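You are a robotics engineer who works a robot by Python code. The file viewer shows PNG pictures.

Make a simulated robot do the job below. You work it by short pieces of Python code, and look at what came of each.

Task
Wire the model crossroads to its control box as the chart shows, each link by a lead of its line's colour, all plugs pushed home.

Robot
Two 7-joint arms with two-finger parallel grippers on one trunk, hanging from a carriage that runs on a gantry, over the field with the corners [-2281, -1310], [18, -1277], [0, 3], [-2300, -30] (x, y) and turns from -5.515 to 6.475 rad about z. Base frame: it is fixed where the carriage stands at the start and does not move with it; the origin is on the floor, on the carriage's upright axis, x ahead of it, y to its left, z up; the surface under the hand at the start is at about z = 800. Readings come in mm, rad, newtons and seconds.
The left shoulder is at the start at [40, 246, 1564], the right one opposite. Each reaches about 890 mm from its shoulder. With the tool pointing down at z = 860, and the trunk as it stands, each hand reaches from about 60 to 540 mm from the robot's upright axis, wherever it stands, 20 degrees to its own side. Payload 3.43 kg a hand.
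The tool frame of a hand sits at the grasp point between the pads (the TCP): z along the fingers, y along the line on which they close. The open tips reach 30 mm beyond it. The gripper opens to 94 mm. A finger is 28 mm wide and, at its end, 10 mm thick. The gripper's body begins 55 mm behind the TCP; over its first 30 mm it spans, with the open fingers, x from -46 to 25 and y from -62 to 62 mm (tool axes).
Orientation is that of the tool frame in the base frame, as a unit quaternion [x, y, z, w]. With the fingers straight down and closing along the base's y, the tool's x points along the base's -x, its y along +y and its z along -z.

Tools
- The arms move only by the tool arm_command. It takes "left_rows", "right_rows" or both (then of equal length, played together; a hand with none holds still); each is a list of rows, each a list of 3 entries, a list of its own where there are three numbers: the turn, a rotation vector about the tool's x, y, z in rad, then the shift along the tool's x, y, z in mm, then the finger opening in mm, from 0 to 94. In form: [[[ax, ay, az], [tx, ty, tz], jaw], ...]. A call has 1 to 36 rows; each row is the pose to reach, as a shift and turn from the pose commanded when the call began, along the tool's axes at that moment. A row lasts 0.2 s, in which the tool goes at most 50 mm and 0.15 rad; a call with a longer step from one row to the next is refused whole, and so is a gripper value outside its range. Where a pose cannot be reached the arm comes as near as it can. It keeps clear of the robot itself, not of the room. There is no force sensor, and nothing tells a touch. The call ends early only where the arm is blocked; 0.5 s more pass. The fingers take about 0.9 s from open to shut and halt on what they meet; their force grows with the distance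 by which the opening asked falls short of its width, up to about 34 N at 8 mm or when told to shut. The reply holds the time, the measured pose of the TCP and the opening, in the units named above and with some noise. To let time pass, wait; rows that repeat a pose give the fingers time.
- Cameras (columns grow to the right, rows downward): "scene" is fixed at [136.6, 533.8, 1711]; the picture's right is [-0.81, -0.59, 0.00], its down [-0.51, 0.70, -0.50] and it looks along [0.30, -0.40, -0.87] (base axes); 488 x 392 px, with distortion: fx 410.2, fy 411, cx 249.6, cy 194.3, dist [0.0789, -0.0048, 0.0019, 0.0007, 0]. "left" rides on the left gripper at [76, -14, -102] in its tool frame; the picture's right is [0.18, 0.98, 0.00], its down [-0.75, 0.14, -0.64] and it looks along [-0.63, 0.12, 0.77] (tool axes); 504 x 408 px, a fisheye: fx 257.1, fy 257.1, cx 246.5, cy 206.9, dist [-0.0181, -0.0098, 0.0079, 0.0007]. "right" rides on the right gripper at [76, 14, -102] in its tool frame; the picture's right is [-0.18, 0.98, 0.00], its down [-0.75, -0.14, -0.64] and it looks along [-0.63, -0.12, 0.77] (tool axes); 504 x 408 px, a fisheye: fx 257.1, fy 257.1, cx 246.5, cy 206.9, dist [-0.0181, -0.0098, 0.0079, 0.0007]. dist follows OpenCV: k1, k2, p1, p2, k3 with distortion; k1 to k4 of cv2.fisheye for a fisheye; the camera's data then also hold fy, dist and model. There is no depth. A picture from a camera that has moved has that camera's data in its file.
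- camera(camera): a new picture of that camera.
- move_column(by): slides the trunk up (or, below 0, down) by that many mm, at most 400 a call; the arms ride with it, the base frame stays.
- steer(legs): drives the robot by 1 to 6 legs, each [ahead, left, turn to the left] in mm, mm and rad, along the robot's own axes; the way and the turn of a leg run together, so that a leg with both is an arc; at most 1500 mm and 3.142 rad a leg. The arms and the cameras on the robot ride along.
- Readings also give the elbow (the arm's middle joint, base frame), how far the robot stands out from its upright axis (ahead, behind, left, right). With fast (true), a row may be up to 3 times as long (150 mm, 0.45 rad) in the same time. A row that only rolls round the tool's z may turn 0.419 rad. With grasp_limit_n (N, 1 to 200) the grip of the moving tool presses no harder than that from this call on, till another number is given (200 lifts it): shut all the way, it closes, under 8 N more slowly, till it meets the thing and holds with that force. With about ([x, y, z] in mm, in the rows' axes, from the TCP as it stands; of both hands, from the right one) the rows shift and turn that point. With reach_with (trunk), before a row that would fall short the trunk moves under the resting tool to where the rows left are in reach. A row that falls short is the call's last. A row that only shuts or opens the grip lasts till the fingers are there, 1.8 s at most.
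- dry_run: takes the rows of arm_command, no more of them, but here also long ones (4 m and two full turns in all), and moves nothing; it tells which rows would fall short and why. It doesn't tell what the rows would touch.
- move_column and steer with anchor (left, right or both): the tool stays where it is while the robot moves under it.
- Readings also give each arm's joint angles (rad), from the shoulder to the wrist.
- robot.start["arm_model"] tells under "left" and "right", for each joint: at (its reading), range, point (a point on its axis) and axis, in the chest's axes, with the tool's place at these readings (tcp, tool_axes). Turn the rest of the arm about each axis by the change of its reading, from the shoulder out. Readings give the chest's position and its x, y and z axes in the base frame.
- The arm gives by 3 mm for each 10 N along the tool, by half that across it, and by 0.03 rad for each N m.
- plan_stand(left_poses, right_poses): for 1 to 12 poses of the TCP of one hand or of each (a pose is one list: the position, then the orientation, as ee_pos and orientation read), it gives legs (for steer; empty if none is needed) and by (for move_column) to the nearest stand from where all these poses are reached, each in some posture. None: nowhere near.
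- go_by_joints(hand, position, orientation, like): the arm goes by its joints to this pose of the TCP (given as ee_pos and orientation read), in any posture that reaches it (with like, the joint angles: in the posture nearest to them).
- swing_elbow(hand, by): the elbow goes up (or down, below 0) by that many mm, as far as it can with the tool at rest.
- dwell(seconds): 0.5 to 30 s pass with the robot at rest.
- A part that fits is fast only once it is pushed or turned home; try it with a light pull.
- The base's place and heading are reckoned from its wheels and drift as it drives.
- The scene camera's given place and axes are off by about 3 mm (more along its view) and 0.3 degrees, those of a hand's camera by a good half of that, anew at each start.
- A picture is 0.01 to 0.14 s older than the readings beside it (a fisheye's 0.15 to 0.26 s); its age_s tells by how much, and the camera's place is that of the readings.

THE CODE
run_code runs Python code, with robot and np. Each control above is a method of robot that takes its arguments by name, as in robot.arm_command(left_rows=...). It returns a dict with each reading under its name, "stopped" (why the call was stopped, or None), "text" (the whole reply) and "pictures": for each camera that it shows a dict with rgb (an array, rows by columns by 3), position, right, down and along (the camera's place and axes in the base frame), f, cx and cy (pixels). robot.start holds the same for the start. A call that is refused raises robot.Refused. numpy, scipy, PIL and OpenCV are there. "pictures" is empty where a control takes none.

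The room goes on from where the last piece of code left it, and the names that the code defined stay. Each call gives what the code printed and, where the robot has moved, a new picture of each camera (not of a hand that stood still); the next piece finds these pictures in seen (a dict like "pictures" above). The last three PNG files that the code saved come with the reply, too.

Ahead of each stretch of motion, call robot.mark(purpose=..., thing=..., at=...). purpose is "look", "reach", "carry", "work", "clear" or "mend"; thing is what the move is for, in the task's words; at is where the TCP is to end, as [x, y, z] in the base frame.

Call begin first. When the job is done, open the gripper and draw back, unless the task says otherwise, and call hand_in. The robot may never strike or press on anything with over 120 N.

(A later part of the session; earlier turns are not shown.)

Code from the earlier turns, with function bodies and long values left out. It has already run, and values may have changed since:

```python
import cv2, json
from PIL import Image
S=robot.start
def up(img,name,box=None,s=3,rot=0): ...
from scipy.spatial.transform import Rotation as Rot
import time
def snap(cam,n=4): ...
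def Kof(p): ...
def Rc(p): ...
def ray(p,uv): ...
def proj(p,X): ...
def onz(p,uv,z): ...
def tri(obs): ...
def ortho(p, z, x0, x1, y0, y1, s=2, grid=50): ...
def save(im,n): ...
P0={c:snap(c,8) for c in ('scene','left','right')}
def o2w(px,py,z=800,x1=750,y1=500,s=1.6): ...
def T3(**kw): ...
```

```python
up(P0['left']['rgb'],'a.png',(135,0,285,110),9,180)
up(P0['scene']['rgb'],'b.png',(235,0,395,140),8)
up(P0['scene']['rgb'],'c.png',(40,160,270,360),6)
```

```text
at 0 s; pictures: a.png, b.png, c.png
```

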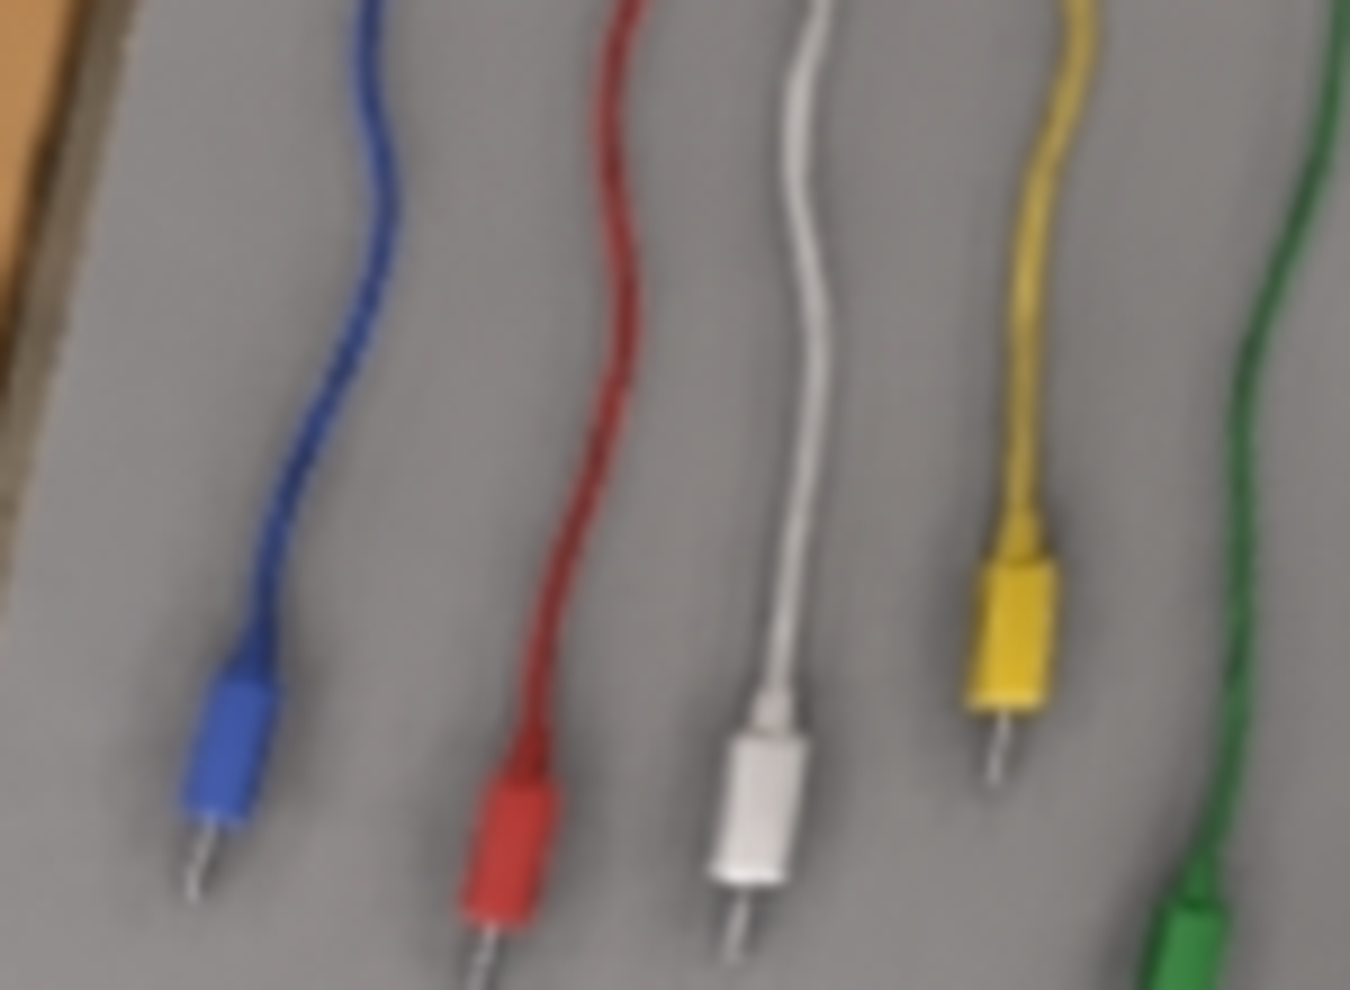

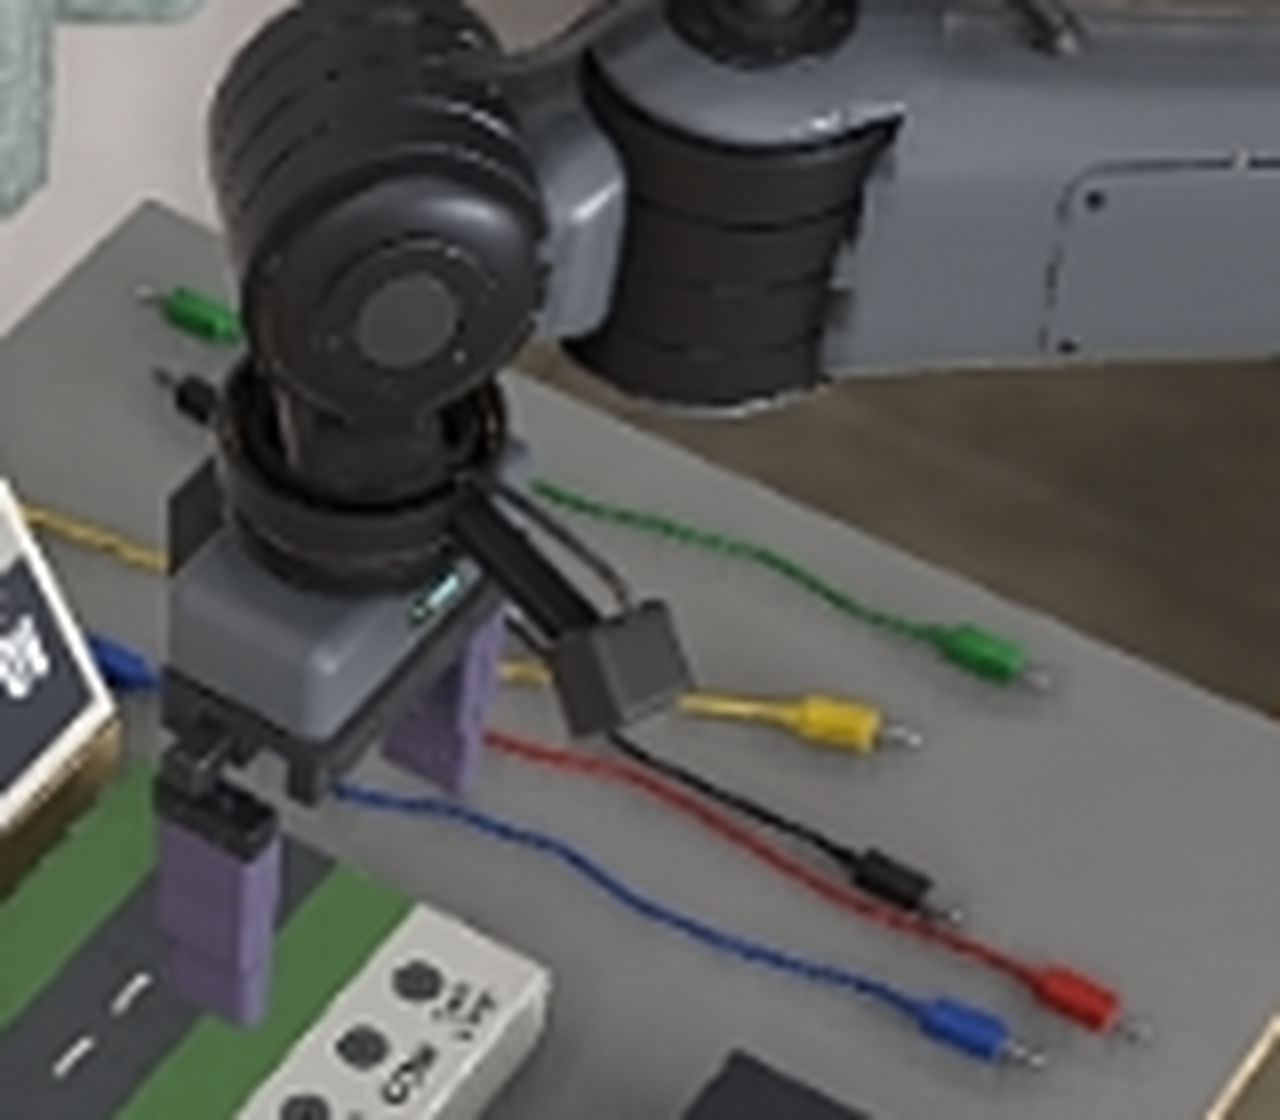

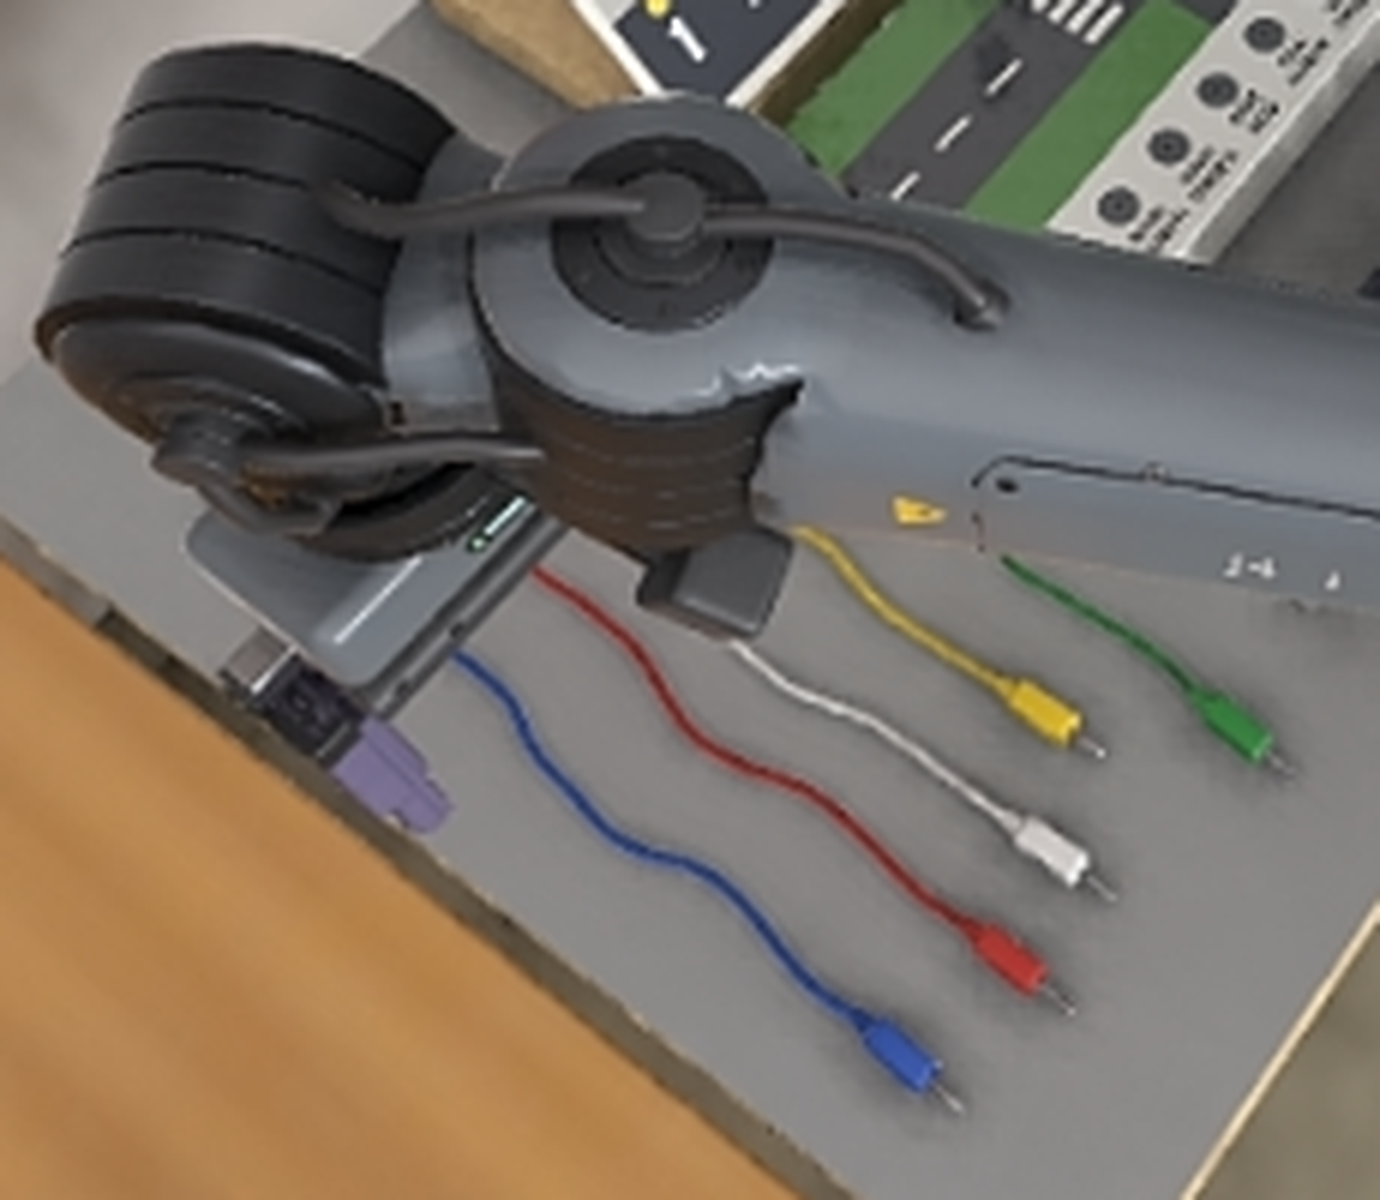

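```python
st=P0['left']['r']
def pose(st,h): return np.array(st[h+'_ee_pos'],float),Rot.from_quat(st[h+'_orientation']).as_matrix()
def drawpts(p,segs,box=None,s=4,rot=0,cols=None):
    box=box or (0,0,p['rgb'].shape[1],p['rgb'].shape[0])
    im=np.array(Image.fromarray(p['rgb']).crop(box).resize((int((box[2]-box[0])*s),int((box[3]-box[1])*s)),Image.BICUBIC))
    for i,seg in enumerate(segs):
        seg=np.array(seg,float).reshape(-1,3); col=cols[i] if cols else (0,255,255)
        if len(seg)>1: seg=np.concatenate([np.linspace(a,b,6) for a,b in zip(seg[:-1],seg[1:])])
        uv=(proj(p,seg)+.5-box[:2])*s-.5
        if len(seg)==1: cv2.circle(im,tuple(np.round(uv[0]*16).astype(int)),40,col,1,cv2.LINE_AA,4)
        else: cv2.polylines(im,[np.round(uv*16).astype(np.int32)],False,col,1,cv2.LINE_AA,4)
    if rot: im=np.ascontiguousarray(im[::-1,::-1])
    return im
for h,n in (('left','a'),('right','b')):
    t,R=pose(st,h); segs=[]
    for sg in (1,-1):
        a=np.array([[14,47*sg,-40],[14,47*sg,30],[-14,47*sg,30],[-14,47*sg,-40]]); segs.append(t+a@R.T)
        a=np.array([[14,47*sg,30],[14,57*sg,30],[14,57*sg,0],[14,47*sg,0],[-14,47*sg,0]]); segs.append(t+a@R.T)
    save(drawpts(P0[h],segs,(50,110,450,310),4,1),n+'.png')
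    print(h,t,(P0[h]['position']-t)@R)
# bench edge: planes through each camera
def plane(p,a,b):
    d=ray(p,[a,b]); n=np.cross(d[0],d[1]); n/=np.linalg.norm(n); return n,n@p['position']
e1=plane(P0['scene'],(40,160+565/6),(40+810/6,360))
e2=plane(P0['left'],(503-790/3,407-470/3),(503-607/3,407-1224/3))
e3=plane(P0['right'],(503-178/3,407-480/3),(503-18/3,407-950/3))
for x in (350,700):
    for A,B in ((e1,e3),(e2,e3)):
        print(x,np.linalg.solve([A[0],B[0],[1,0,0]],[A[1],B[1],x]))
save(ortho(P0['scene'],765,200,900,-520,600,1.4),'c.png')
```

```text
Traceback (most recent call last):
  File "code5", line 16, in <module>
    t,R=pose(st,h); segs=[]
        ~~~~^^^^^^
  File "code5", line 3, in pose
    def pose(st,h): return np.array(st[h+'_ee_pos'],float),Rot.from_quat(st[h+'_orientation']).as_matrix()
                                    ~~^^^^^^^^^^^^^
KeyError: 'left_ee_pos'
at 0 s; pictures: none, as the robot has not moved
```

```python
print(st)
st=robot.start
for h,n in (('left','a'),('right','b')):
    t,R=pose(st,h); segs=[]
    for sg in (1,-1):
        a=np.array([[14,47*sg,-40],[14,47*sg,30],[-14,47*sg,30],[-14,47*sg,-40]]); segs.append(t+a@R.T)
        a=np.array([[14,47*sg,30],[14,57*sg,30],[14,57*sg,0],[14,47*sg,0],[-14,47*sg,0]]); segs.append(t+a@R.T)
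    save(drawpts(P0[h],segs,(50,110,450,310),4,1),n+'.png')
    print(h,t,(P0[h]['position']-t)@R, R.T@Rc(P0[h]))
def plane(p,a,b):
    d=ray(p,[a,b]); n=np.cross(d[0],d[1]); n/=np.linalg.norm(n); return n,n@p['position']
e1=plane(P0['scene'],(40,160+565/6),(40+810/6,360))
e2=plane(P0['left'],(503-790/3,407-470/3),(503-607/3,407-1224/3))
e3=plane(P0['right'],(503-178/3,407-480/3),(503-18/3,407-950/3))
for x in (350,700):
    for A,B in ((e1,e3),(e2,e3)):
        print(x,np.linalg.solve([A[0],B[0],[1,0,0]],[A[1],B[1],x]))
save(ortho(P0['scene'],765,200,900,-520,600,1.4),'c.png')
for i in range(4):
    p=robot.camera(camera='left')['pictures']['left']; print(p['position'],p['along']*1000)
```

```text
{'stopped': None, 'text': 'taken', 'taken': ''}
left [ 441.7  458.5 1086.4] [  76.8  -13.3 -101. ] [[ 0.18 -0.75 -0.63]
 [ 0.98  0.14  0.12]
 [-0.   -0.64  0.77]]
right [ 463.    -4.  1033.7] [  74.97   14.45 -101.77] [[-0.19 -0.75 -0.63]
 [ 0.98 -0.14 -0.12]
 [ 0.   -0.64  0.77]]
350 [350.   514.42 761.8 ]
350 [350.   516.68 760.12]
700 [700.   521.97 748.69]
700 [700.   521.07 749.35]
[ 364.9  445.2 1187.4] [ 630.8  118.2 -766.9]
[ 364.9  445.2 1187.4] [ 630.8  118.2 -766.9]
[ 364.9  445.2 1187.4] [ 630.8  118.2 -766.9]
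[ 364.9  445.2 1187.4] [ 630.8  118.2 -766.9]
at 0 s; pictures: a.png, b.png, c.png
```

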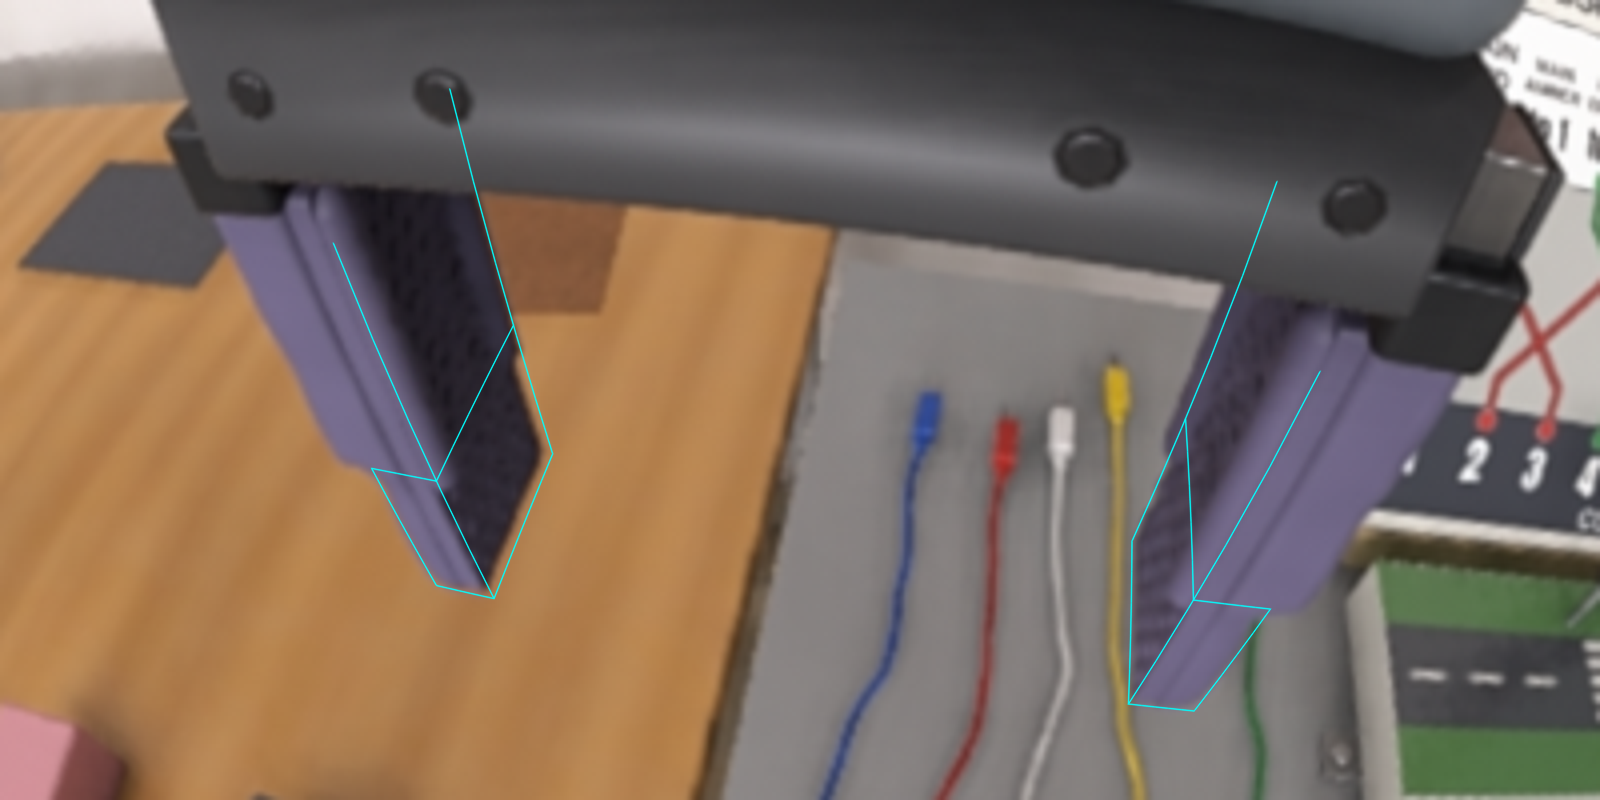

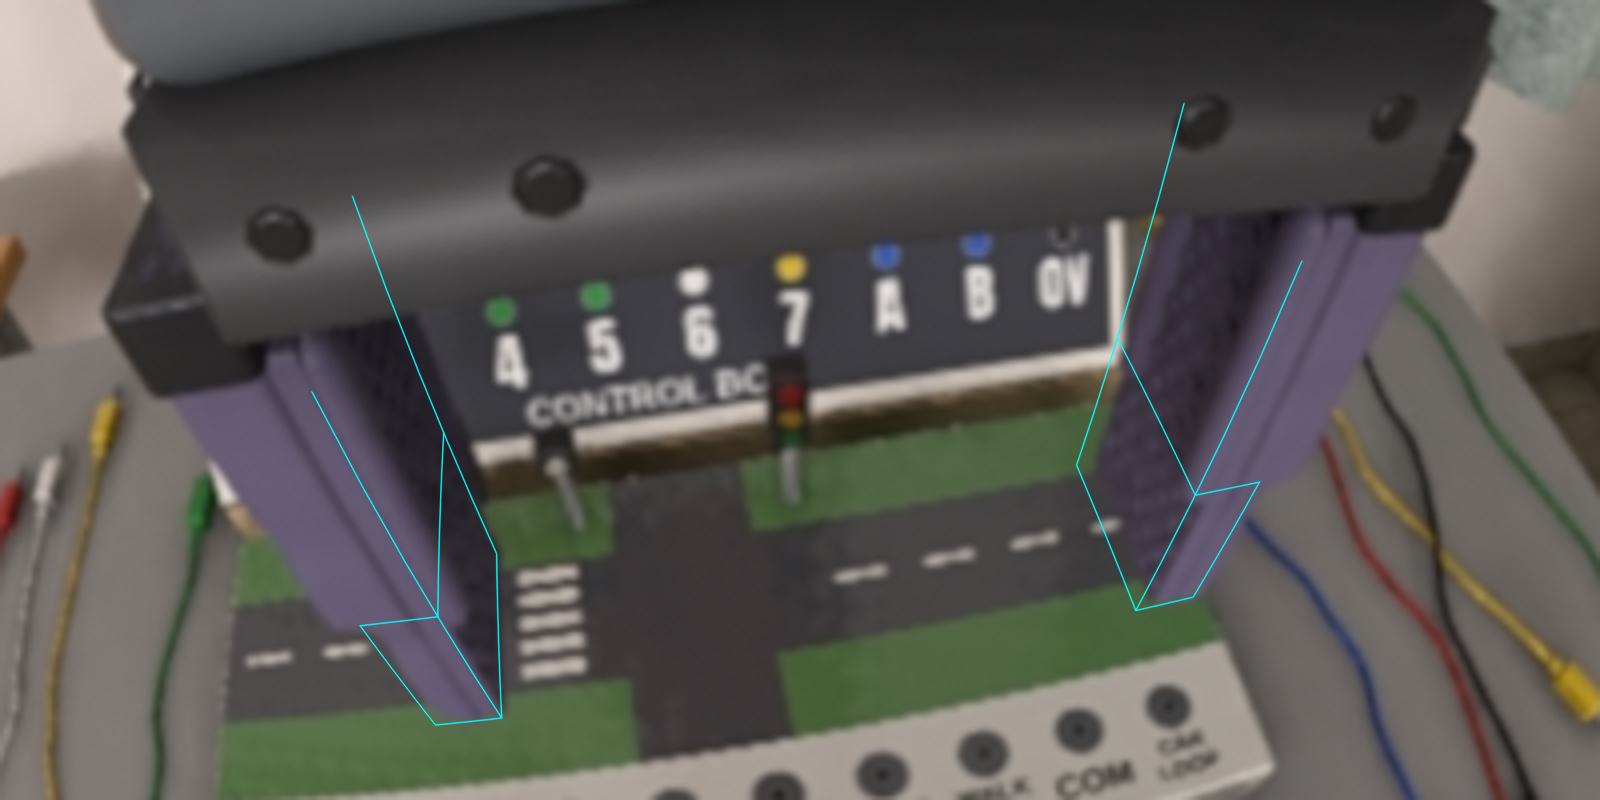

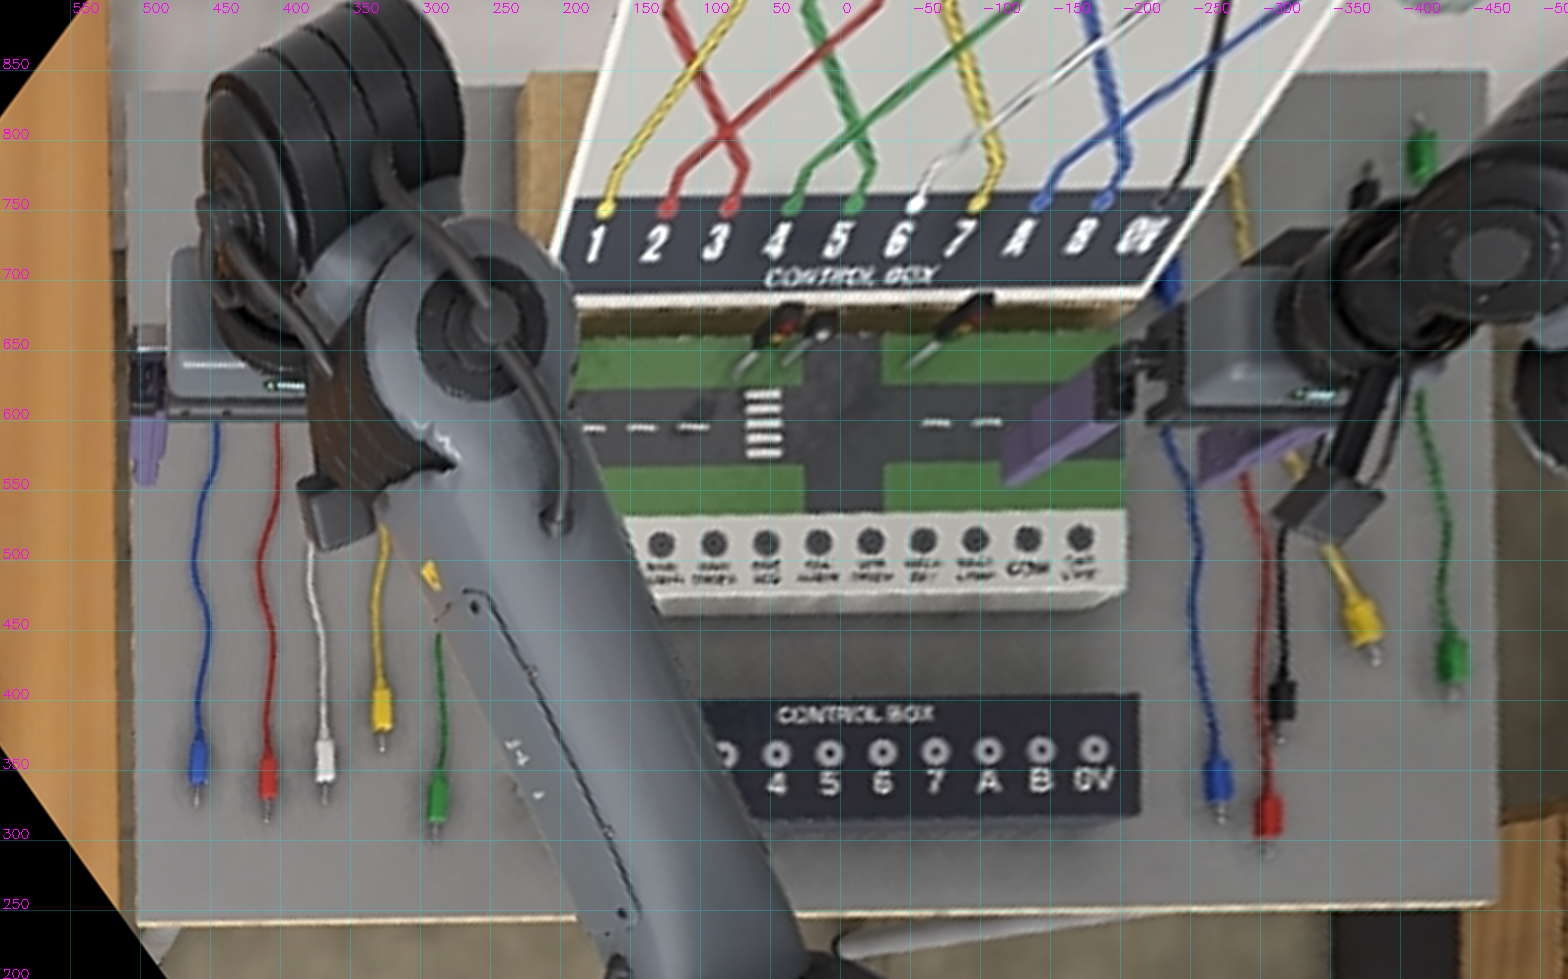

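```python
AM=robot.start['arm_model']
def rotm(ax,a):
    x,y,z=ax; K=np.array([[0,-z,y],[z,0,-x],[-y,x,0]]); return np.eye(3)+np.sin(a)*K+(1-np.cos(a))*K@K
ARM={}
for h in ('left','right'):
    m=AM[h]; ax=np.array(m['axis']); ax/=np.linalg.norm(ax,axis=1)[:,None]
    ARM[h]=dict(at=np.array(m['at']),rg=np.array(m['range']),pt=np.array(m['point']),ax=ax,tcp=np.array(m['tcp']),R=np.array(m['tool_axes']).T)
def fk(h,q,cz=1564.,full=False):
    A=ARM[h]; R=np.eye(3); t=np.array([0,0,cz]); pts=[];axs=[]
    for i in range(7):
        pts.append(R@A['pt'][i]+t); axs.append(R@A['ax'][i])
        Ri=rotm(A['ax'][i],q[i]-A['at'][i]); t=t+R@(A['pt'][i]-Ri@A['pt'][i]); R=R@Ri
    p=R@A['tcp']+t; Rt=R@A['R']
    return (p,Rt,np.array(pts),np.array(axs)) if full else (p,Rt)
def ik(h,p,R,q0,cz,it=60,center=0.05):
    A=ARM[h]; q=np.array(q0,float); lo,hi=A['rg'].T; mid=(lo+hi)/2; hw=(hi-lo)/2
    for k in range(it):
        pp,RR,pts,axs=fk(h,q,cz,True)
        e=np.r_[(p-pp)/300,Rot.from_matrix(R@RR.T).as_rotvec()]
        J=np.r_[np.cross(axs,pp-pts).T/300,axs.T]
        Ji=J.T@np.linalg.inv(J@J.T+1e-4*np.eye(6))
        g=-((q-mid)/hw)**5*center*4 if k<it-8 else 0*q
        dq=Ji@e+(np.eye(7)-Ji@J)@g
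        dq*=min(1,.3/np.abs(dq).max()); q=np.clip(q+dq,lo,hi)
    pp,RR,pts,_=fk(h,q,cz,True)
    err=np.linalg.norm(p-pp)+300*np.linalg.norm(Rot.from_matrix(R@RR.T).as_rotvec())
    return q,err,np.minimum(q-lo,hi-q).min(),pts[3]
def bestik(h,p,R,cz,q7s=(0,2.5,-2.5)):
    out=[]
    for s in q7s:
        for q3 in (0,.8):
            q0=ARM[h]['at'].copy(); q0[6]=s; q0[2]=q3*(1 if h=='left' else -1); q0[4]=0
            out.append(ik(h,p,R,q0,cz))
    out.sort(key=lambda o:(o[1]>1,-o[2] if o[1]<=1 else o[1])); return out[0]
UP=np.array([0,0,1.])
def toolR(a,u,th):
    z=a*np.sin(th)-u*np.cos(th); x=a*np.cos(th)+u*np.sin(th); return np.c_[x,np.cross(z,x),z]
def gpose(front,a,u,th,c2=-3.,clr=1.):
    # front: centre of plug's front face, a: pin direction, u: plug's up side at the grasp
    R=toolR(a,u,th); C1=front+a*(c2-24*np.cos(th))+u*(-6+clr)
    return C1+12*R[:,0]-29.5*R[:,2],R
def hv(deg): return np.array([np.cos(np.radians(deg)),np.sin(np.radians(deg)),0])
th=np.radians(50)
for cz in (1400,1300,1200):
    print('cz',cz)
    for nm,h,f,a,u in [('Lfar g','left',(702,263,766),hv(0),UP),('Lfar y','left',(777,345,766),hv(0),UP),('Lfar b','left',(735,448,766),hv(0),UP),
        ('Lnear g','left',(315,290,766),hv(180),UP),('Lnear b','left',(342,460,766),hv(180),UP),
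        ('Rfar y','right',(812,-270,766),hv(5),UP),('Rfar g','right',(805,-412,766),hv(0),UP),('Rnear g','right',(412,-435,766),hv(180),UP),
        ('L m2 lean left','left',(500,108,800),-UP,hv(110)),('L m7 lean left','left',(500,-72,800),-UP,hv(110)),('L b0','left',(350,180,808),-UP,hv(180)),('L b8','left',(353,-110,808),-UP,hv(160)),
        ('R m3 lean right','right',(500,72,800),-UP,hv(250)),('R m9','right',(500,-144,800),-UP,hv(250)),('R b1','right',(350,140,808),-UP,hv(200))]:
        p,R=gpose(np.array(f,float),a,u,th); q,e,m,el=bestik(h,p,R,cz); print('%-16s'%nm,q,'err %.1f margin %.2f'%(e,m),el.round())
```

```text
cz 1400
Lfar g           [ 0.68  0.32 -1.29  0.59  0.1  -0.24 -1.86] err 0.0 margin 0.56 [ 256.  323. 1149.]
Lfar y           [ 0.86  0.05  1.69  0.15 -0.   -0.21  1.44] err 48.0 margin 0.12 [ 293.  295. 1178.]
Lfar b           [ 0.83  0.22  1.75  0.12 -0.01 -0.34  1.39] err 39.1 margin 0.08 [ 274.  350. 1176.]
Lnear g          [ 0.64  0.14  0.22  0.19 -1.03 -1.82  0.86] err 0.0 margin 0.16 [ 263.  302. 1149.]
Lnear b          [ 0.71  0.31 -0.    0.12 -0.   -1.7  -0.3 ] err 18.2 margin 0.09 [ 274.  350. 1176.]
Rfar y           [ 0.89  0.01  1.67  0.09  0.02 -0.16  1.4 ] err 71.9 margin 0.06 [ 301. -279. 1185.]
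Rfar g           [ 0.88  0.13  1.57  0.16  0.   -0.29  1.57] err 80.1 margin 0.12 [ 295. -322. 1188.]
Rnear g          [ 0.78  0.27 -0.01  0.12 -0.   -1.77 -0.25] err 64.8 margin 0.08 [ 292. -337. 1190.]
L m2 lean left   [ 0.22  0.06  0.14  1.14 -1.16 -0.78 -0.28] err 0.0 margin 0.31 [ 143.  269. 1076.]
L m7 lean left   [ 0.33  0.04 -0.51  1.09 -0.76 -0.59 -0.01] err 0.0 margin 0.44 [ 176.  244. 1088.]
L b0             [ 0.26  0.79 -1.58  1.89  0.81 -0.94  0.88] err 0.0 margin 0.62 [ 107.  466. 1149.]
L b8             [ 0.67  0.15 -1.95  1.54  0.35 -1.16  1.33] err 0.0 margin 0.56 [ 241.  269. 1126.]
R m3 lean right  [ 0.75  0.29 -1.41  1.14 -0.5  -0.17  0.73] err 0.0 margin 0.69 [ 270. -312. 1158.]
R m9             [ 0.68  0.71 -1.29  1.29 -0.59  0.07  0.59] err 0.0 margin 0.88 [ 220. -444. 1189.]
R b1             [ 0.62  0.08 -1.9   1.46  0.37 -1.17  1.27] err 0.0 margin 0.48 [ 229. -243. 1117.]
cz 1300
Lfar g           [ 0.88  0.63 -1.53  1.16 -0.03 -0.53 -1.59] err 0.0 margin 1.03 [ 266.  419. 1113.]
Lfar y           [ 0.96  0.45 -1.51  0.59 -0.11 -0.15 -1.61] err 0.0 margin 0.56 [ 301.  365. 1118.]
Lfar b           [ 0.9   0.67 -1.47  0.72 -0.09 -0.05 -1.65] err 0.0 margin 0.68 [ 264.  433. 1125.]
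Lnear g          [ 0.22  0.07  0.02  1.28  0.02 -2.01 -0.09] err 180.5 margin 0.00 [144. 272. 977.]
Lnear b          [ 0.39  0.32  0.12  0.92 -0.03 -2.01 -0.32] err 97.2 margin 0.00 [ 191.  356. 1016.]
Rfar y           [ 1.03  0.13 -1.98  0.16 -0.07  0.08 -1.21] err 9.8 margin 0.13 [ 325. -261. 1115.]
Rfar g           [ 0.95  0.16  1.14  0.15  0.   -0.33  2.01] err 23.2 margin 0.11 [ 316. -330. 1119.]
Rnear g          [ 0.82  0.3   0.06  0.25 -0.25 -1.95 -0.05] err 0.0 margin 0.06 [ 298. -347. 1102.]
L m2 lean left   [ 0.29 -0.4   0.45  1.6   0.87 -1.7  -2.44] err 119.7 margin 0.00 [ 157.  126. 1004.]
L m7 lean left   [ 0.36  0.09 -0.49  1.4  -1.01 -0.75  0.34] err 0.0 margin 0.45 [184. 263. 992.]
L b0             [-0.34  0.6  -0.81  2.22  0.84 -0.96  0.15] err 0.0 margin 0.29 [ -37.  419. 1017.]
L b8             [ 0.81  0.21 -1.81  1.84 -0.19 -1.39  1.73] err 0.0 margin 0.61 [ 279.  288. 1061.]
R m3 lean right  [ 0.83  0.4  -1.32  1.46 -0.69 -0.32  0.92] err 0.0 margin 0.78 [ 283. -351. 1086.]
R m9             [ 0.7   0.85 -1.13  1.59 -0.77 -0.04  0.73] err 0.0 margin 0.70 [ 208. -481. 1120.]
R b1             [ 0.77  0.13 -1.78  1.77 -0.14 -1.4   1.65] err 0.0 margin 0.54 [ 272. -261. 1051.]
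cz 1200
Lfar g           [ 0.67  0.7  -0.97  1.45 -0.26 -0.73 -1.85] err 0.0 margin 1.06 [224. 446. 995.]
Lfar y           [ 1.06  0.69 -1.43  1.04 -0.29 -0.36 -1.57] err 0.0 margin 1.00 [ 287.  438. 1066.]
Lfar b           [ 0.98  0.9  -1.37  1.12 -0.27 -0.23 -1.64] err 0.0 margin 1.08 [ 238.  493. 1075.]
Lnear g          [ 0.26  0.08  0.03  1.6   0.01 -2.01 -0.09] err 357.9 margin 0.00 [158. 276. 882.]
Lnear b          [ 0.37  0.36  0.13  1.28 -0.01 -2.01 -0.38] err 261.4 margin 0.00 [183. 369. 917.]
Rfar y           [ 1.1   0.49 -1.44  0.84 -0.31 -0.3  -1.64] err 0.0 margin 0.81 [ 321. -379. 1061.]
Rfar g           [ 1.08  0.62 -1.39  0.72 -0.32 -0.13 -1.68] err 0.0 margin 0.68 [ 302. -418. 1067.]
Rnear g          [ 0.6   0.32  0.03  0.95  0.   -2.01 -0.32] err 204.9 margin 0.00 [ 248. -352.  953.]
L m2 lean left   [ 0.23 -0.36  0.13  1.81  0.9  -1.95 -2.15] err 0.0 margin 0.04 [142. 130. 897.]
L m7 lean left   [ 0.15 -0.4  -0.13  1.71  0.85 -1.62 -1.91] err 164.7 margin 0.00 [118. 110. 898.]
L b0             [-0.51 -0.04 -0.53  2.49  1.18 -1.02 -0.95] err 0.0 margin 0.02 [-101.  217.  892.]
L b8             [ 0.64  0.24 -1.51  2.06 -0.09 -1.6   1.33] err 0.0 margin 0.41 [241. 297. 930.]
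R m3 lean right  [ 0.94  0.45 -1.23  1.67 -0.91 -0.37  1.14] err 0.0 margin 0.56 [ 303. -366. 1020.]
R m9             [ 0.79  0.94 -1.03  1.8  -0.94 -0.06  0.93] err 0.0 margin 0.52 [ 210. -503. 1055.]
R b1             [ 0.69  0.15 -1.61  1.99  0.16 -1.62  1.18] err 0.0 margin 0.39 [ 255. -266.  937.]
at 0 s; pictures: none, as the robot has not moved
```

```python
def bestik(h,p,R,cz):
    out=[]; sg=1 if h=='left' else -1
    for q0 in ([.5,.3,-1.5,1.3,0,-1,1.2],[.5,.3,-1.5,1.3,0,-.5,-1.6],[.5,.3,-1.2,1.0,-1,-1.8,1.5],[.5,.3,-1.2,1.0,1,-1.5,0],[.5,.1,0,1,0,-1.8,0],[.6,.6,-1.5,1.3,-1.2,-1.5,2.5]):
        out.append(ik(h,p,R,q0,cz,it=40))
    out.sort(key=lambda o:(o[1]>1,-o[2] if o[1]<=1 else o[1])); return out[0]
t0=time.time()
for cz in (1340,1270):
  for thd in (35,45):
    for f,hd in [((315,290),180),((380,330),180),((342,460),180),((330,410),165),((380,330),150),((380,330),130),((400,300),110)]:
        p,R=gpose(np.array([*f,766.]),hv(hd),UP,np.radians(thd)); q,e,m,el=bestik('left',p,R,cz); print(cz,thd,f,hd,q,'err %.1f margin %.2f'%(e,m),el.round())
print(time.time()-t0)
print(np.array(AM['right']['axis'])[[2,3,4,5,6]])
```

```text
1340 35 (315, 290) 180 [ 1.15  0.55 -1.99  1.18 -1.34  0.27  2.2 ] err 0.0 margin 0.13 [ 313.  398. 1204.]
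1340 35 (380, 330) 180 [ 1.12  0.34 -2.    0.6  -1.47  0.4   1.82] err 5.7 margin 0.00 [ 330.  332. 1183.]
1340 35 (342, 460) 180 [ 1.1   0.55 -2.05  0.6  -1.43  0.4   1.62] err 0.0 margin 0.03 [ 303.  400. 1189.]
1340 35 (330, 410) 165 [ 1.16  0.6  -2.06  1.01 -1.39  0.19  1.76] err 0.0 margin 0.08 [ 306.  414. 1210.]
1340 35 (380, 330) 150 [ 1.18  0.31 -2.11  0.87 -1.44  0.18  1.66] err 0.0 margin 0.03 [ 340.  324. 1199.]
1340 35 (380, 330) 130 [ 1.21  0.31 -2.15  1.07 -1.42 -0.01  1.57] err 0.0 margin 0.05 [ 343.  326. 1207.]
1340 35 (400, 300) 110 [ 0.26  0.36 -0.74  1.42  0.28 -1.9  -0.92] err 0.0 margin 0.10 [ 145.  345. 1032.]
1340 45 (315, 290) 180 [ 1.12  0.33 -2.13  0.81 -1.47  0.53  1.99] err 4.9 margin 0.00 [ 329.  331. 1183.]
1340 45 (380, 330) 180 [ 0.82  0.22  0.24  0.09 -1.14 -1.85  0.91] err 0.0 margin 0.05 [ 301.  328. 1137.]
1340 45 (342, 460) 180 [ 0.75  0.42  0.23  0.13 -1.13 -1.81  0.69] err 0.0 margin 0.10 [ 272.  391. 1137.]
1340 45 (330, 410) 165 [ 1.12  0.3  -2.38  0.6  -1.47  0.57  1.58] err 1.3 margin 0.00 [ 327.  327. 1176.]
1340 45 (380, 330) 150 [ 0.88  0.12 -0.28  0.03 -1.43 -1.65  0.92] err 3.1 margin 0.00 [ 320.  279. 1149.]
1340 45 (380, 330) 130 [ 0.28  0.24 -0.46  1.2  -0.15 -2.01 -0.44] err 19.4 margin 0.00 [ 159.  315. 1029.]
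1340 45 (400, 300) 110 [ 0.36  0.34 -0.89  1.28  0.23 -1.99 -0.82] err 0.0 margin 0.02 [ 174.  335. 1040.]
1270 35 (315, 290) 180 [ 1.34  0.64 -2.06  1.45 -1.36  0.33  2.33] err 0.0 margin 0.11 [ 317.  427. 1190.]
1270 35 (380, 330) 180 [ 1.37  0.51 -2.17  1.07 -1.4   0.5   2.07] err 0.0 margin 0.07 [ 339.  388. 1191.]
1270 35 (342, 460) 180 [ 1.35  0.73 -2.17  1.04 -1.43  0.41  1.82] err 0.0 margin 0.04 [ 298.  454. 1193.]
1270 35 (330, 410) 165 [ 1.39  0.7  -2.19  1.31 -1.41  0.26  1.89] err 0.0 margin 0.06 [ 308.  445. 1203.]
1270 35 (380, 330) 150 [ 1.42  0.4  -2.25  1.22 -1.41  0.3   1.83] err 0.0 margin 0.05 [ 355.  355. 1201.]
1270 35 (380, 330) 130 [ 1.44  0.37 -2.28  1.37 -1.41  0.12  1.71] err 0.0 margin 0.06 [ 359.  345. 1207.]
1270 35 (400, 300) 110 [ 1.45  0.26 -2.3   1.44 -1.41 -0.02  1.58] err 0.0 margin 0.05 [ 369.  310. 1209.]
1270 45 (315, 290) 180 [ 1.29  0.49 -2.09  1.18 -1.47  0.51  2.15] err 23.3 margin 0.00 [ 335.  383. 1169.]
1270 45 (380, 330) 180 [ 0.38  0.13  0.05  1.17  0.01 -2.01 -0.15] err 161.4 margin 0.00 [194. 292. 970.]
1270 45 (342, 460) 180 [ 1.28  0.42 -2.57  0.66 -1.47  0.89  1.6 ] err 25.9 margin 0.00 [ 335.  369. 1155.]
1270 45 (330, 410) 165 [ 1.37  0.48 -2.38  1.06 -1.47  0.51  1.77] err 1.0 margin 0.00 [ 339.  384. 1186.]
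1270 45 (380, 330) 150 [ 0.32  0.21 -0.28  1.31 -0.02 -2.01 -0.41] err 144.9 margin 0.00 [173. 310. 963.]
1270 45 (380, 330) 130 [ 0.27  0.3  -0.47  1.45 -0.05 -2.01 -0.56] err 118.5 margin 0.00 [154. 333. 961.]
1270 45 (400, 300) 110 [ 0.29  0.34 -0.67  1.52 -0.1  -2.01 -0.65] err 81.0 margin 0.00 [158. 342. 965.]
7.408486843109131
[[ 0.26  0.14 -0.96]
 [ 0.45 -0.89 -0.01]
 [ 0.01  0.01 -1.  ]
 [ 0.69 -0.73  0.  ]
 [ 0.   -0.   -1.  ]]
at 0 s; pictures: none, as the robot has not moved
```

```python
FLIP=np.diag([-1.,-1,1])
def gp(front,a,u,thd,flip=False,**k):
    p,R=gpose(np.array(front,float),a,u,np.radians(thd),**k); return p,(R@FLIP if flip else R)
def bestik(h,p,R,cz):
    out=[]
    for q0 in ([.5,.3,-1.5,1.3,0,-1,1.2],[.5,.3,-1.5,1.3,0,-.5,-1.6],[.5,.6,-1.0,1.5,0,-1.5,-2.5],[.5,.3,-1.2,1.0,1,-1.5,0],[.3,.1,0,1.5,0,-1.5,2.5],[-.5,.5,-.5,2,0,.3,-2]):
        out.append(ik(h,p,R,q0,cz,it=40))
    out.sort(key=lambda o:(o[1]>1,-o[2] if o[1]<=1 else o[1])); return out[0]
for cz in (1330,1260):
    print('cz',cz)
    for f,hd in [((315,290),180),((380,330),180),((342,460),180),((380,330),140),((400,260),100),((412,435),180)]:
        q,e,m,el=bestik('left',*gp([*f,766],hv(hd),UP,22,True),cz); print(' near',f,hd,q,'err %.1f margin %.2f'%(e,m),el.round())
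    for y,hd in [(180,180),(108,180),(0,180),(-110,180),(0,160),(-110,160)]:
        q,e,m,el=bestik('left',*gp([352,y,808],-UP,hv(hd),22,True),cz); print(' box',y,hd,q,'err %.1f margin %.2f'%(e,m),el.round())
    for y,hd in [(180,180),(180,225),(180,250),(108,225),(-36,180),(-36,225),(-72,225)]:
        q,e,m,el=bestik('left',*gp([500,y,800],-UP,hv(hd),50),cz); print(' model',y,hd,q,'err %.1f margin %.2f'%(e,m),el.round())
```

```text
cz 1330
 near (315, 290) 180 [ 1.16  0.74 -1.91  1.52 -1.21 -0.   -0.79] err 0.0 margin 0.25 [ 282.  454. 1212.]
 near (380, 330) 180 [ 1.21  0.66 -1.94  1.21 -1.24  0.14 -0.99] err 0.0 margin 0.23 [ 303.  430. 1217.]
 near (342, 460) 180 [ 1.15  0.9  -1.89  1.17 -1.24  0.11 -1.27] err 0.0 margin 0.23 [ 250.  492. 1224.]
 near (380, 330) 140 [ 1.22  0.58 -1.98  1.33 -1.3  -0.11 -1.45] err 0.0 margin 0.16 [ 317.  407. 1215.]
 near (400, 260) 100 [ 0.12  0.34 -0.63  1.61  0.3  -1.8   2.02] err 0.0 margin 0.21 [ 105.  341. 1010.]
 near (412, 435) 180 [ 1.19  0.64 -1.98  0.83 -1.27  0.28 -1.34] err 0.0 margin 0.20 [ 304.  424. 1211.]
 box 180 180 [-0.13  0.67 -1.29  1.86  1.2  -0.32 -2.73] err 0.0 margin 0.26 [  12.  433. 1047.]
 box 108 180 [-0.76 -0.19 -0.28  1.89  0.2   0.05  2.88] err 0.0 margin 0.13 [-166.  175. 1069.]
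 box 0 180 [-0.65 -0.23 -0.57  1.7   0.5   0.14  2.84] err 0.0 margin 0.17 [-135.  152. 1054.]
 box -110 180 [ 0.88 -0.22 -2.23  1.42 -0.5  -1.8  -0.43] err 0.0 margin 0.19 [ 279.  150. 1108.]
 box 0 160 [-0.69 -0.16 -0.34  1.83 -0.03 -0.05  2.76] err 0.0 margin 0.24 [-149.  180. 1055.]
 box -110 160 [ 0.25  0.14 -1.75  1.48  1.22 -0.53 -2.78] err 0.0 margin 0.22 [ 120.  262. 1000.]
 model 180 180 [-0.12  0.3  -0.47  1.83  0.26 -0.96  0.32] err 0.0 margin 0.69 [  29.  334. 1001.]
 model 180 225 [ 0.53  0.48 -1.23  1.62 -0.01 -1.61  1.9 ] err 0.0 margin 0.39 [ 209.  375. 1064.]
 model 180 250 [ 0.54  0.29 -1.14  1.39  0.16 -1.82  1.98] err 0.0 margin 0.19 [ 223.  315. 1052.]
 model 108 225 [ 0.59  0.3  -1.31  1.5   0.02 -1.67  1.92] err 0.0 margin 0.33 [ 231.  318. 1058.]
 model -36 180 [ 0.73  0.25 -1.54  1.52 -0.13 -1.27  1.67] err 0.0 margin 0.65 [ 264.  300. 1080.]
 model -36 225 [ 0.66 -0.11 -1.39  1.08  0.09 -1.68  1.93] err 0.0 margin 0.29 [ 249.  179. 1070.]
 model -72 225 [ 0.67 -0.23 -1.4   0.92  0.11 -1.64  1.92] err 0.0 margin 0.17 [ 245.  138. 1081.]
cz 1260
 near (315, 290) 180 [ 1.36  0.82 -1.99  1.72 -1.26  0.07 -0.68] err 0.0 margin 0.20 [ 284.  474. 1194.]
 near (380, 330) 180 [ 1.4   0.74 -2.02  1.44 -1.28  0.19 -0.88] err 0.0 margin 0.18 [ 302.  455. 1200.]
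 near (342, 460) 180 [ 1.35  1.01 -1.97  1.39 -1.33  0.13 -1.19] err 0.0 margin 0.14 [ 238.  517. 1202.]
 near (380, 330) 140 [ 1.44  0.63 -2.11  1.56 -1.33 -0.   -1.33] err 0.0 margin 0.14 [ 325.  424. 1207.]
 near (400, 260) 100 [ 1.48  0.4  -2.18  1.67 -1.32 -0.19 -1.65] err 0.0 margin 0.15 [ 359.  354. 1212.]
 near (412, 435) 180 [ 1.39  0.77 -2.05  1.11 -1.33  0.28 -1.23] err 0.0 margin 0.14 [ 296.  461. 1197.]
 box 180 180 [-0.24  0.71 -1.17  2.13  1.2  -0.35 -2.95] err 0.0 margin 0.06 [-12. 445. 989.]
 box 108 180 [-0.77 -0.03 -0.48  2.11  0.43 -0.1   2.87] err 0.0 margin 0.13 [-176.  221.  998.]
 box 0 180 [-0.62 -0.11 -0.78  1.91  0.73 -0.02  2.79] err 0.0 margin 0.21 [-135.  186.  974.]
 box -110 180 [ 1.01 -0.16 -2.21  1.67 -0.14 -1.91 -0.8 ] err 0.0 margin 0.10 [ 311.  169. 1069.]
 box 0 160 [-0.72 -0.06 -0.5   2.06  0.14 -0.21  2.78] err 0.0 margin 0.23 [-161.  211.  988.]
 box -110 160 [-0.56 -0.15 -0.79  1.83  0.45 -0.14  2.7 ] err 0.0 margin 0.25 [-117.  173.  967.]
 model 180 180 [ 0.45  0.82 -1.04  2.01 -0.36 -1.14  1.54] err 0.0 margin 0.51 [ 162.  476. 1041.]
 model 180 225 [ 0.49  0.49 -1.05  1.8  -0.14 -1.77  1.87] err 0.0 margin 0.24 [201. 381. 992.]
 model 180 250 [ 0.56  0.33 -1.06  1.58  0.08 -1.98  1.97] err 0.0 margin 0.02 [228. 329. 989.]
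 model 108 225 [ 0.58  0.32 -1.18  1.68 -0.08 -1.83  1.89] err 0.0 margin 0.18 [231. 327. 990.]
 model -36 180 [ 0.69  0.27 -1.33  1.69 -0.37 -1.42  1.7 ] err 0.0 margin 0.59 [ 258.  308. 1007.]
 model -36 225 [ 0.69 -0.06 -1.32  1.3   0.03 -1.85  1.9 ] err 0.0 margin 0.16 [ 261.  196. 1006.]
 model -72 225 [ 0.71 -0.17 -1.34  1.16  0.06 -1.83  1.9 ] err 0.0 margin 0.18 [ 261.  159. 1016.]
at 0 s; pictures: none, as the robot has not moved
```

```python
# chart corners from the scene picture + symmetry, lower edge by triangulation
def sc(px,py): return (70+(px+.5)/6-.5,(py+.5)/6-.5)
print('chart lower right',tri([(P0['scene'],sc(1072,528)),(P0['right'],(503-1003/3,407-562/3))]))
for x in (720,740,760,780):
    d=ray(P0['scene'],sc(50,528))[0]; print(x,P0['scene']['position']+d*(x-136.6)/d[0])
def av(hd,pitch): # pin direction and plug's up side
    a=hv(hd)*np.cos(np.radians(pitch))+UP*np.sin(np.radians(pitch)); u=-hv(hd)*np.sin(np.radians(pitch))+UP*np.cos(np.radians(pitch)); return a,u
QG=[.95,.7,-1.4,1.0,-.2,-.2,-1.65]; QI=[.7,.4,-1.5,1.6,0,-1,1.3]; QM=[.5,.5,-1.2,1.5,-.7,-.3,.3]
cz=1260
def show(nm,h,pr,q0):
    q,e,m,el=ik(h,*pr,q0,cz,it=60); print('%-22s'%nm,h,q,'err %.1f margin %.2f'%(e,m),el.round(),pr[0].round()); return q
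show('grasp','left',gp([735,448,766],*av(0,0),50),QG)
for P,pt in [((560,180,1230),0),((560,180,1230),20),((560,180,1240),35),((520,260,1220),25),((520,100,1240),25)]:
    show('hold %s %d'%(P,pt),'left',gp(P,*av(0,pt),50),QG)
for P,pt in [((520,-150,1300),25),((450,0,1300),30),((520,-280,1220),25)]:
    show('hold %s %d'%(P,pt),'right',gp(P,*av(0,pt),50),QG)
for P,hd in [((480,180,860),180),((440,260,850),180),((440,260,850),210),((440,100,870),180)]:
    show('take %s %d'%(P,hd),'right',gp(P,-UP,hv(hd),50),QI)
for P,hd in [((440,-150,940),90),((440,-280,860),90),((370,0,940),90)]:
    show('take %s %d'%(P,hd),'left',gp(P,-UP,hv(hd),50),QM)
for y in (-144,0,180):
    show('model %d'%y,'left',gp([500,y,800],-UP,hv(95),50),QM)
    show('box %d'%y,'right',gp([352,y,808],-UP,hv(185),50),QI)
```

```text
chart lower right (array([ 671.03, -190.75,  796.6 ]), [array([0. , 0.1]), array([-0.1,  0.1])])
720 [ 720.    272.08 1143.96]
740 [ 740.    263.11 1124.52]
760 [ 760.    254.13 1105.08]
780 [ 780.    245.16 1085.64]
grasp                  left [ 0.9   0.78 -1.36  0.91 -0.17 -0.15 -1.7 ] err 0.0 margin 0.88 [ 249.  463. 1102.] [702. 448. 789.]
hold (560, 180, 1230) 0 left [ 2.37  0.73 -1.89  2.16 -1.29 -0.24 -0.16] err 0.0 margin 0.17 [ 236.  450. 1449.] [ 527.  180. 1253.]
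hold (560, 180, 1230) 20 left [ 2.31  0.73 -1.95  2.36 -1.31 -0.75  0.03] err 0.0 margin 0.15 [ 249.  451. 1433.] [ 521.  180. 1240.]
hold (560, 180, 1240) 35 left [ 0.87  0.9  -0.76  2.44 -0.4  -1.39 -1.64] err 0.0 margin 0.07 [ 228.  499. 1131.] [ 519.  180. 1240.]
hold (520, 260, 1220) 25 left [ 1.95  1.21 -1.59  2.51 -1.27 -0.92 -0.36] err 33.8 margin 0.00 [ 179.  552. 1314.] [ 480.  260. 1227.]
hold (520, 100, 1240) 25 left [ 0.66  0.23 -0.5   2.44 -0.58 -1.81 -2.04] err 0.0 margin 0.07 [ 266.  308. 1014.] [ 480.  100. 1247.]
hold (520, -150, 1300) 25 right [ 2.61  0.55 -2.    2.44 -1.37 -0.58  0.31] err 0.0 margin 0.07 [ 205. -400. 1515.] [ 480. -150. 1307.]
hold (450, 0, 1300) 30 right [ 1.21  0.18 -1.07  2.39 -0.14 -2.01 -1.95] err 71.2 margin 0.00 [ 362. -280. 1155.] [ 410.    0. 1303.]
hold (520, -280, 1220) 25 right [ 1.64  1.33 -1.27  2.51 -1.17 -0.89 -0.58] err 31.3 margin 0.00 [ 150. -568. 1277.] [ 480. -280. 1227.]
take (480, 180, 860) 180 right [ 0.72 -0.12 -1.38  1.46  0.02 -1.58  1.36] err 0.0 margin 0.28 [ 264. -175. 1014.] [457. 180. 893.]
take (440, 260, 850) 180 right [ 0.73 -0.36 -1.48  1.21  0.05 -1.56  1.43] err 0.0 margin 0.05 [ 246.  -99. 1033.] [417. 260. 883.]
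take (440, 260, 850) 210 right [ 0.67 -0.15 -1.33  1.45 -0.28 -1.28  1.2 ] err 0.0 margin 0.25 [ 251. -166. 1005.] [420. 248. 883.]
take (440, 100, 870) 180 right [ 0.68  0.12 -1.4   1.82  0.01 -1.7   1.4 ] err 0.0 margin 0.31 [ 257. -257.  998.] [417. 100. 903.]
take (440, -150, 940) 90 left [ 1.29  0.3  -1.46  1.7  -0.94 -0.09  1.26] err 0.0 margin 0.53 [ 360.  318. 1170.] [ 440. -127.  973.]
take (440, -280, 860) 90 left [ 1.07 -0.1  -1.39  1.18 -0.91 -0.22  0.98] err 0.0 margin 0.30 [ 336.  180. 1105.] [ 440. -257.  893.]
take (370, 0, 940) 90  left [ 1.18  0.79 -1.38  2.17 -0.96 -0.08  1.23] err 0.0 margin 0.35 [ 282.  466. 1165.] [370.  23. 973.]
model -144             left [ 0.94  0.19 -1.28  1.26 -0.89 -0.19  0.79] err 0.0 margin 0.57 [ 318.  281. 1067.] [ 498. -121.  833.]
box -144               right [ 1.31  0.7  -2.49  2.33  0.54 -1.37  1.63] err 0.0 margin 0.07 [ 296. -449. 1165.] [ 329. -146.  841.]
model 0                left [ 0.93  0.55 -1.28  1.49 -0.91 -0.05  0.75] err 0.0 margin 0.56 [ 289.  398. 1084.] [498.  23. 833.]
box 0                  right [ 0.81  0.45 -1.8   2.12 -0.03 -1.6   1.73] err 0.0 margin 0.39 [ 265. -367. 1035.] [329.  -2. 841.]
model 180              left [ 0.94  0.9  -1.29  1.51 -0.93  0.23  0.57] err 0.0 margin 0.54 [ 235.  492. 1128.] [498. 203. 833.]
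box 180                right [ 0.7  -0.07 -1.71  1.64  0.1  -1.65  1.55] err 0.0 margin 0.33 [ 253. -192. 1001.] [329. 178. 841.]
at 0 s; pictures: none, as the robot has not moved
```

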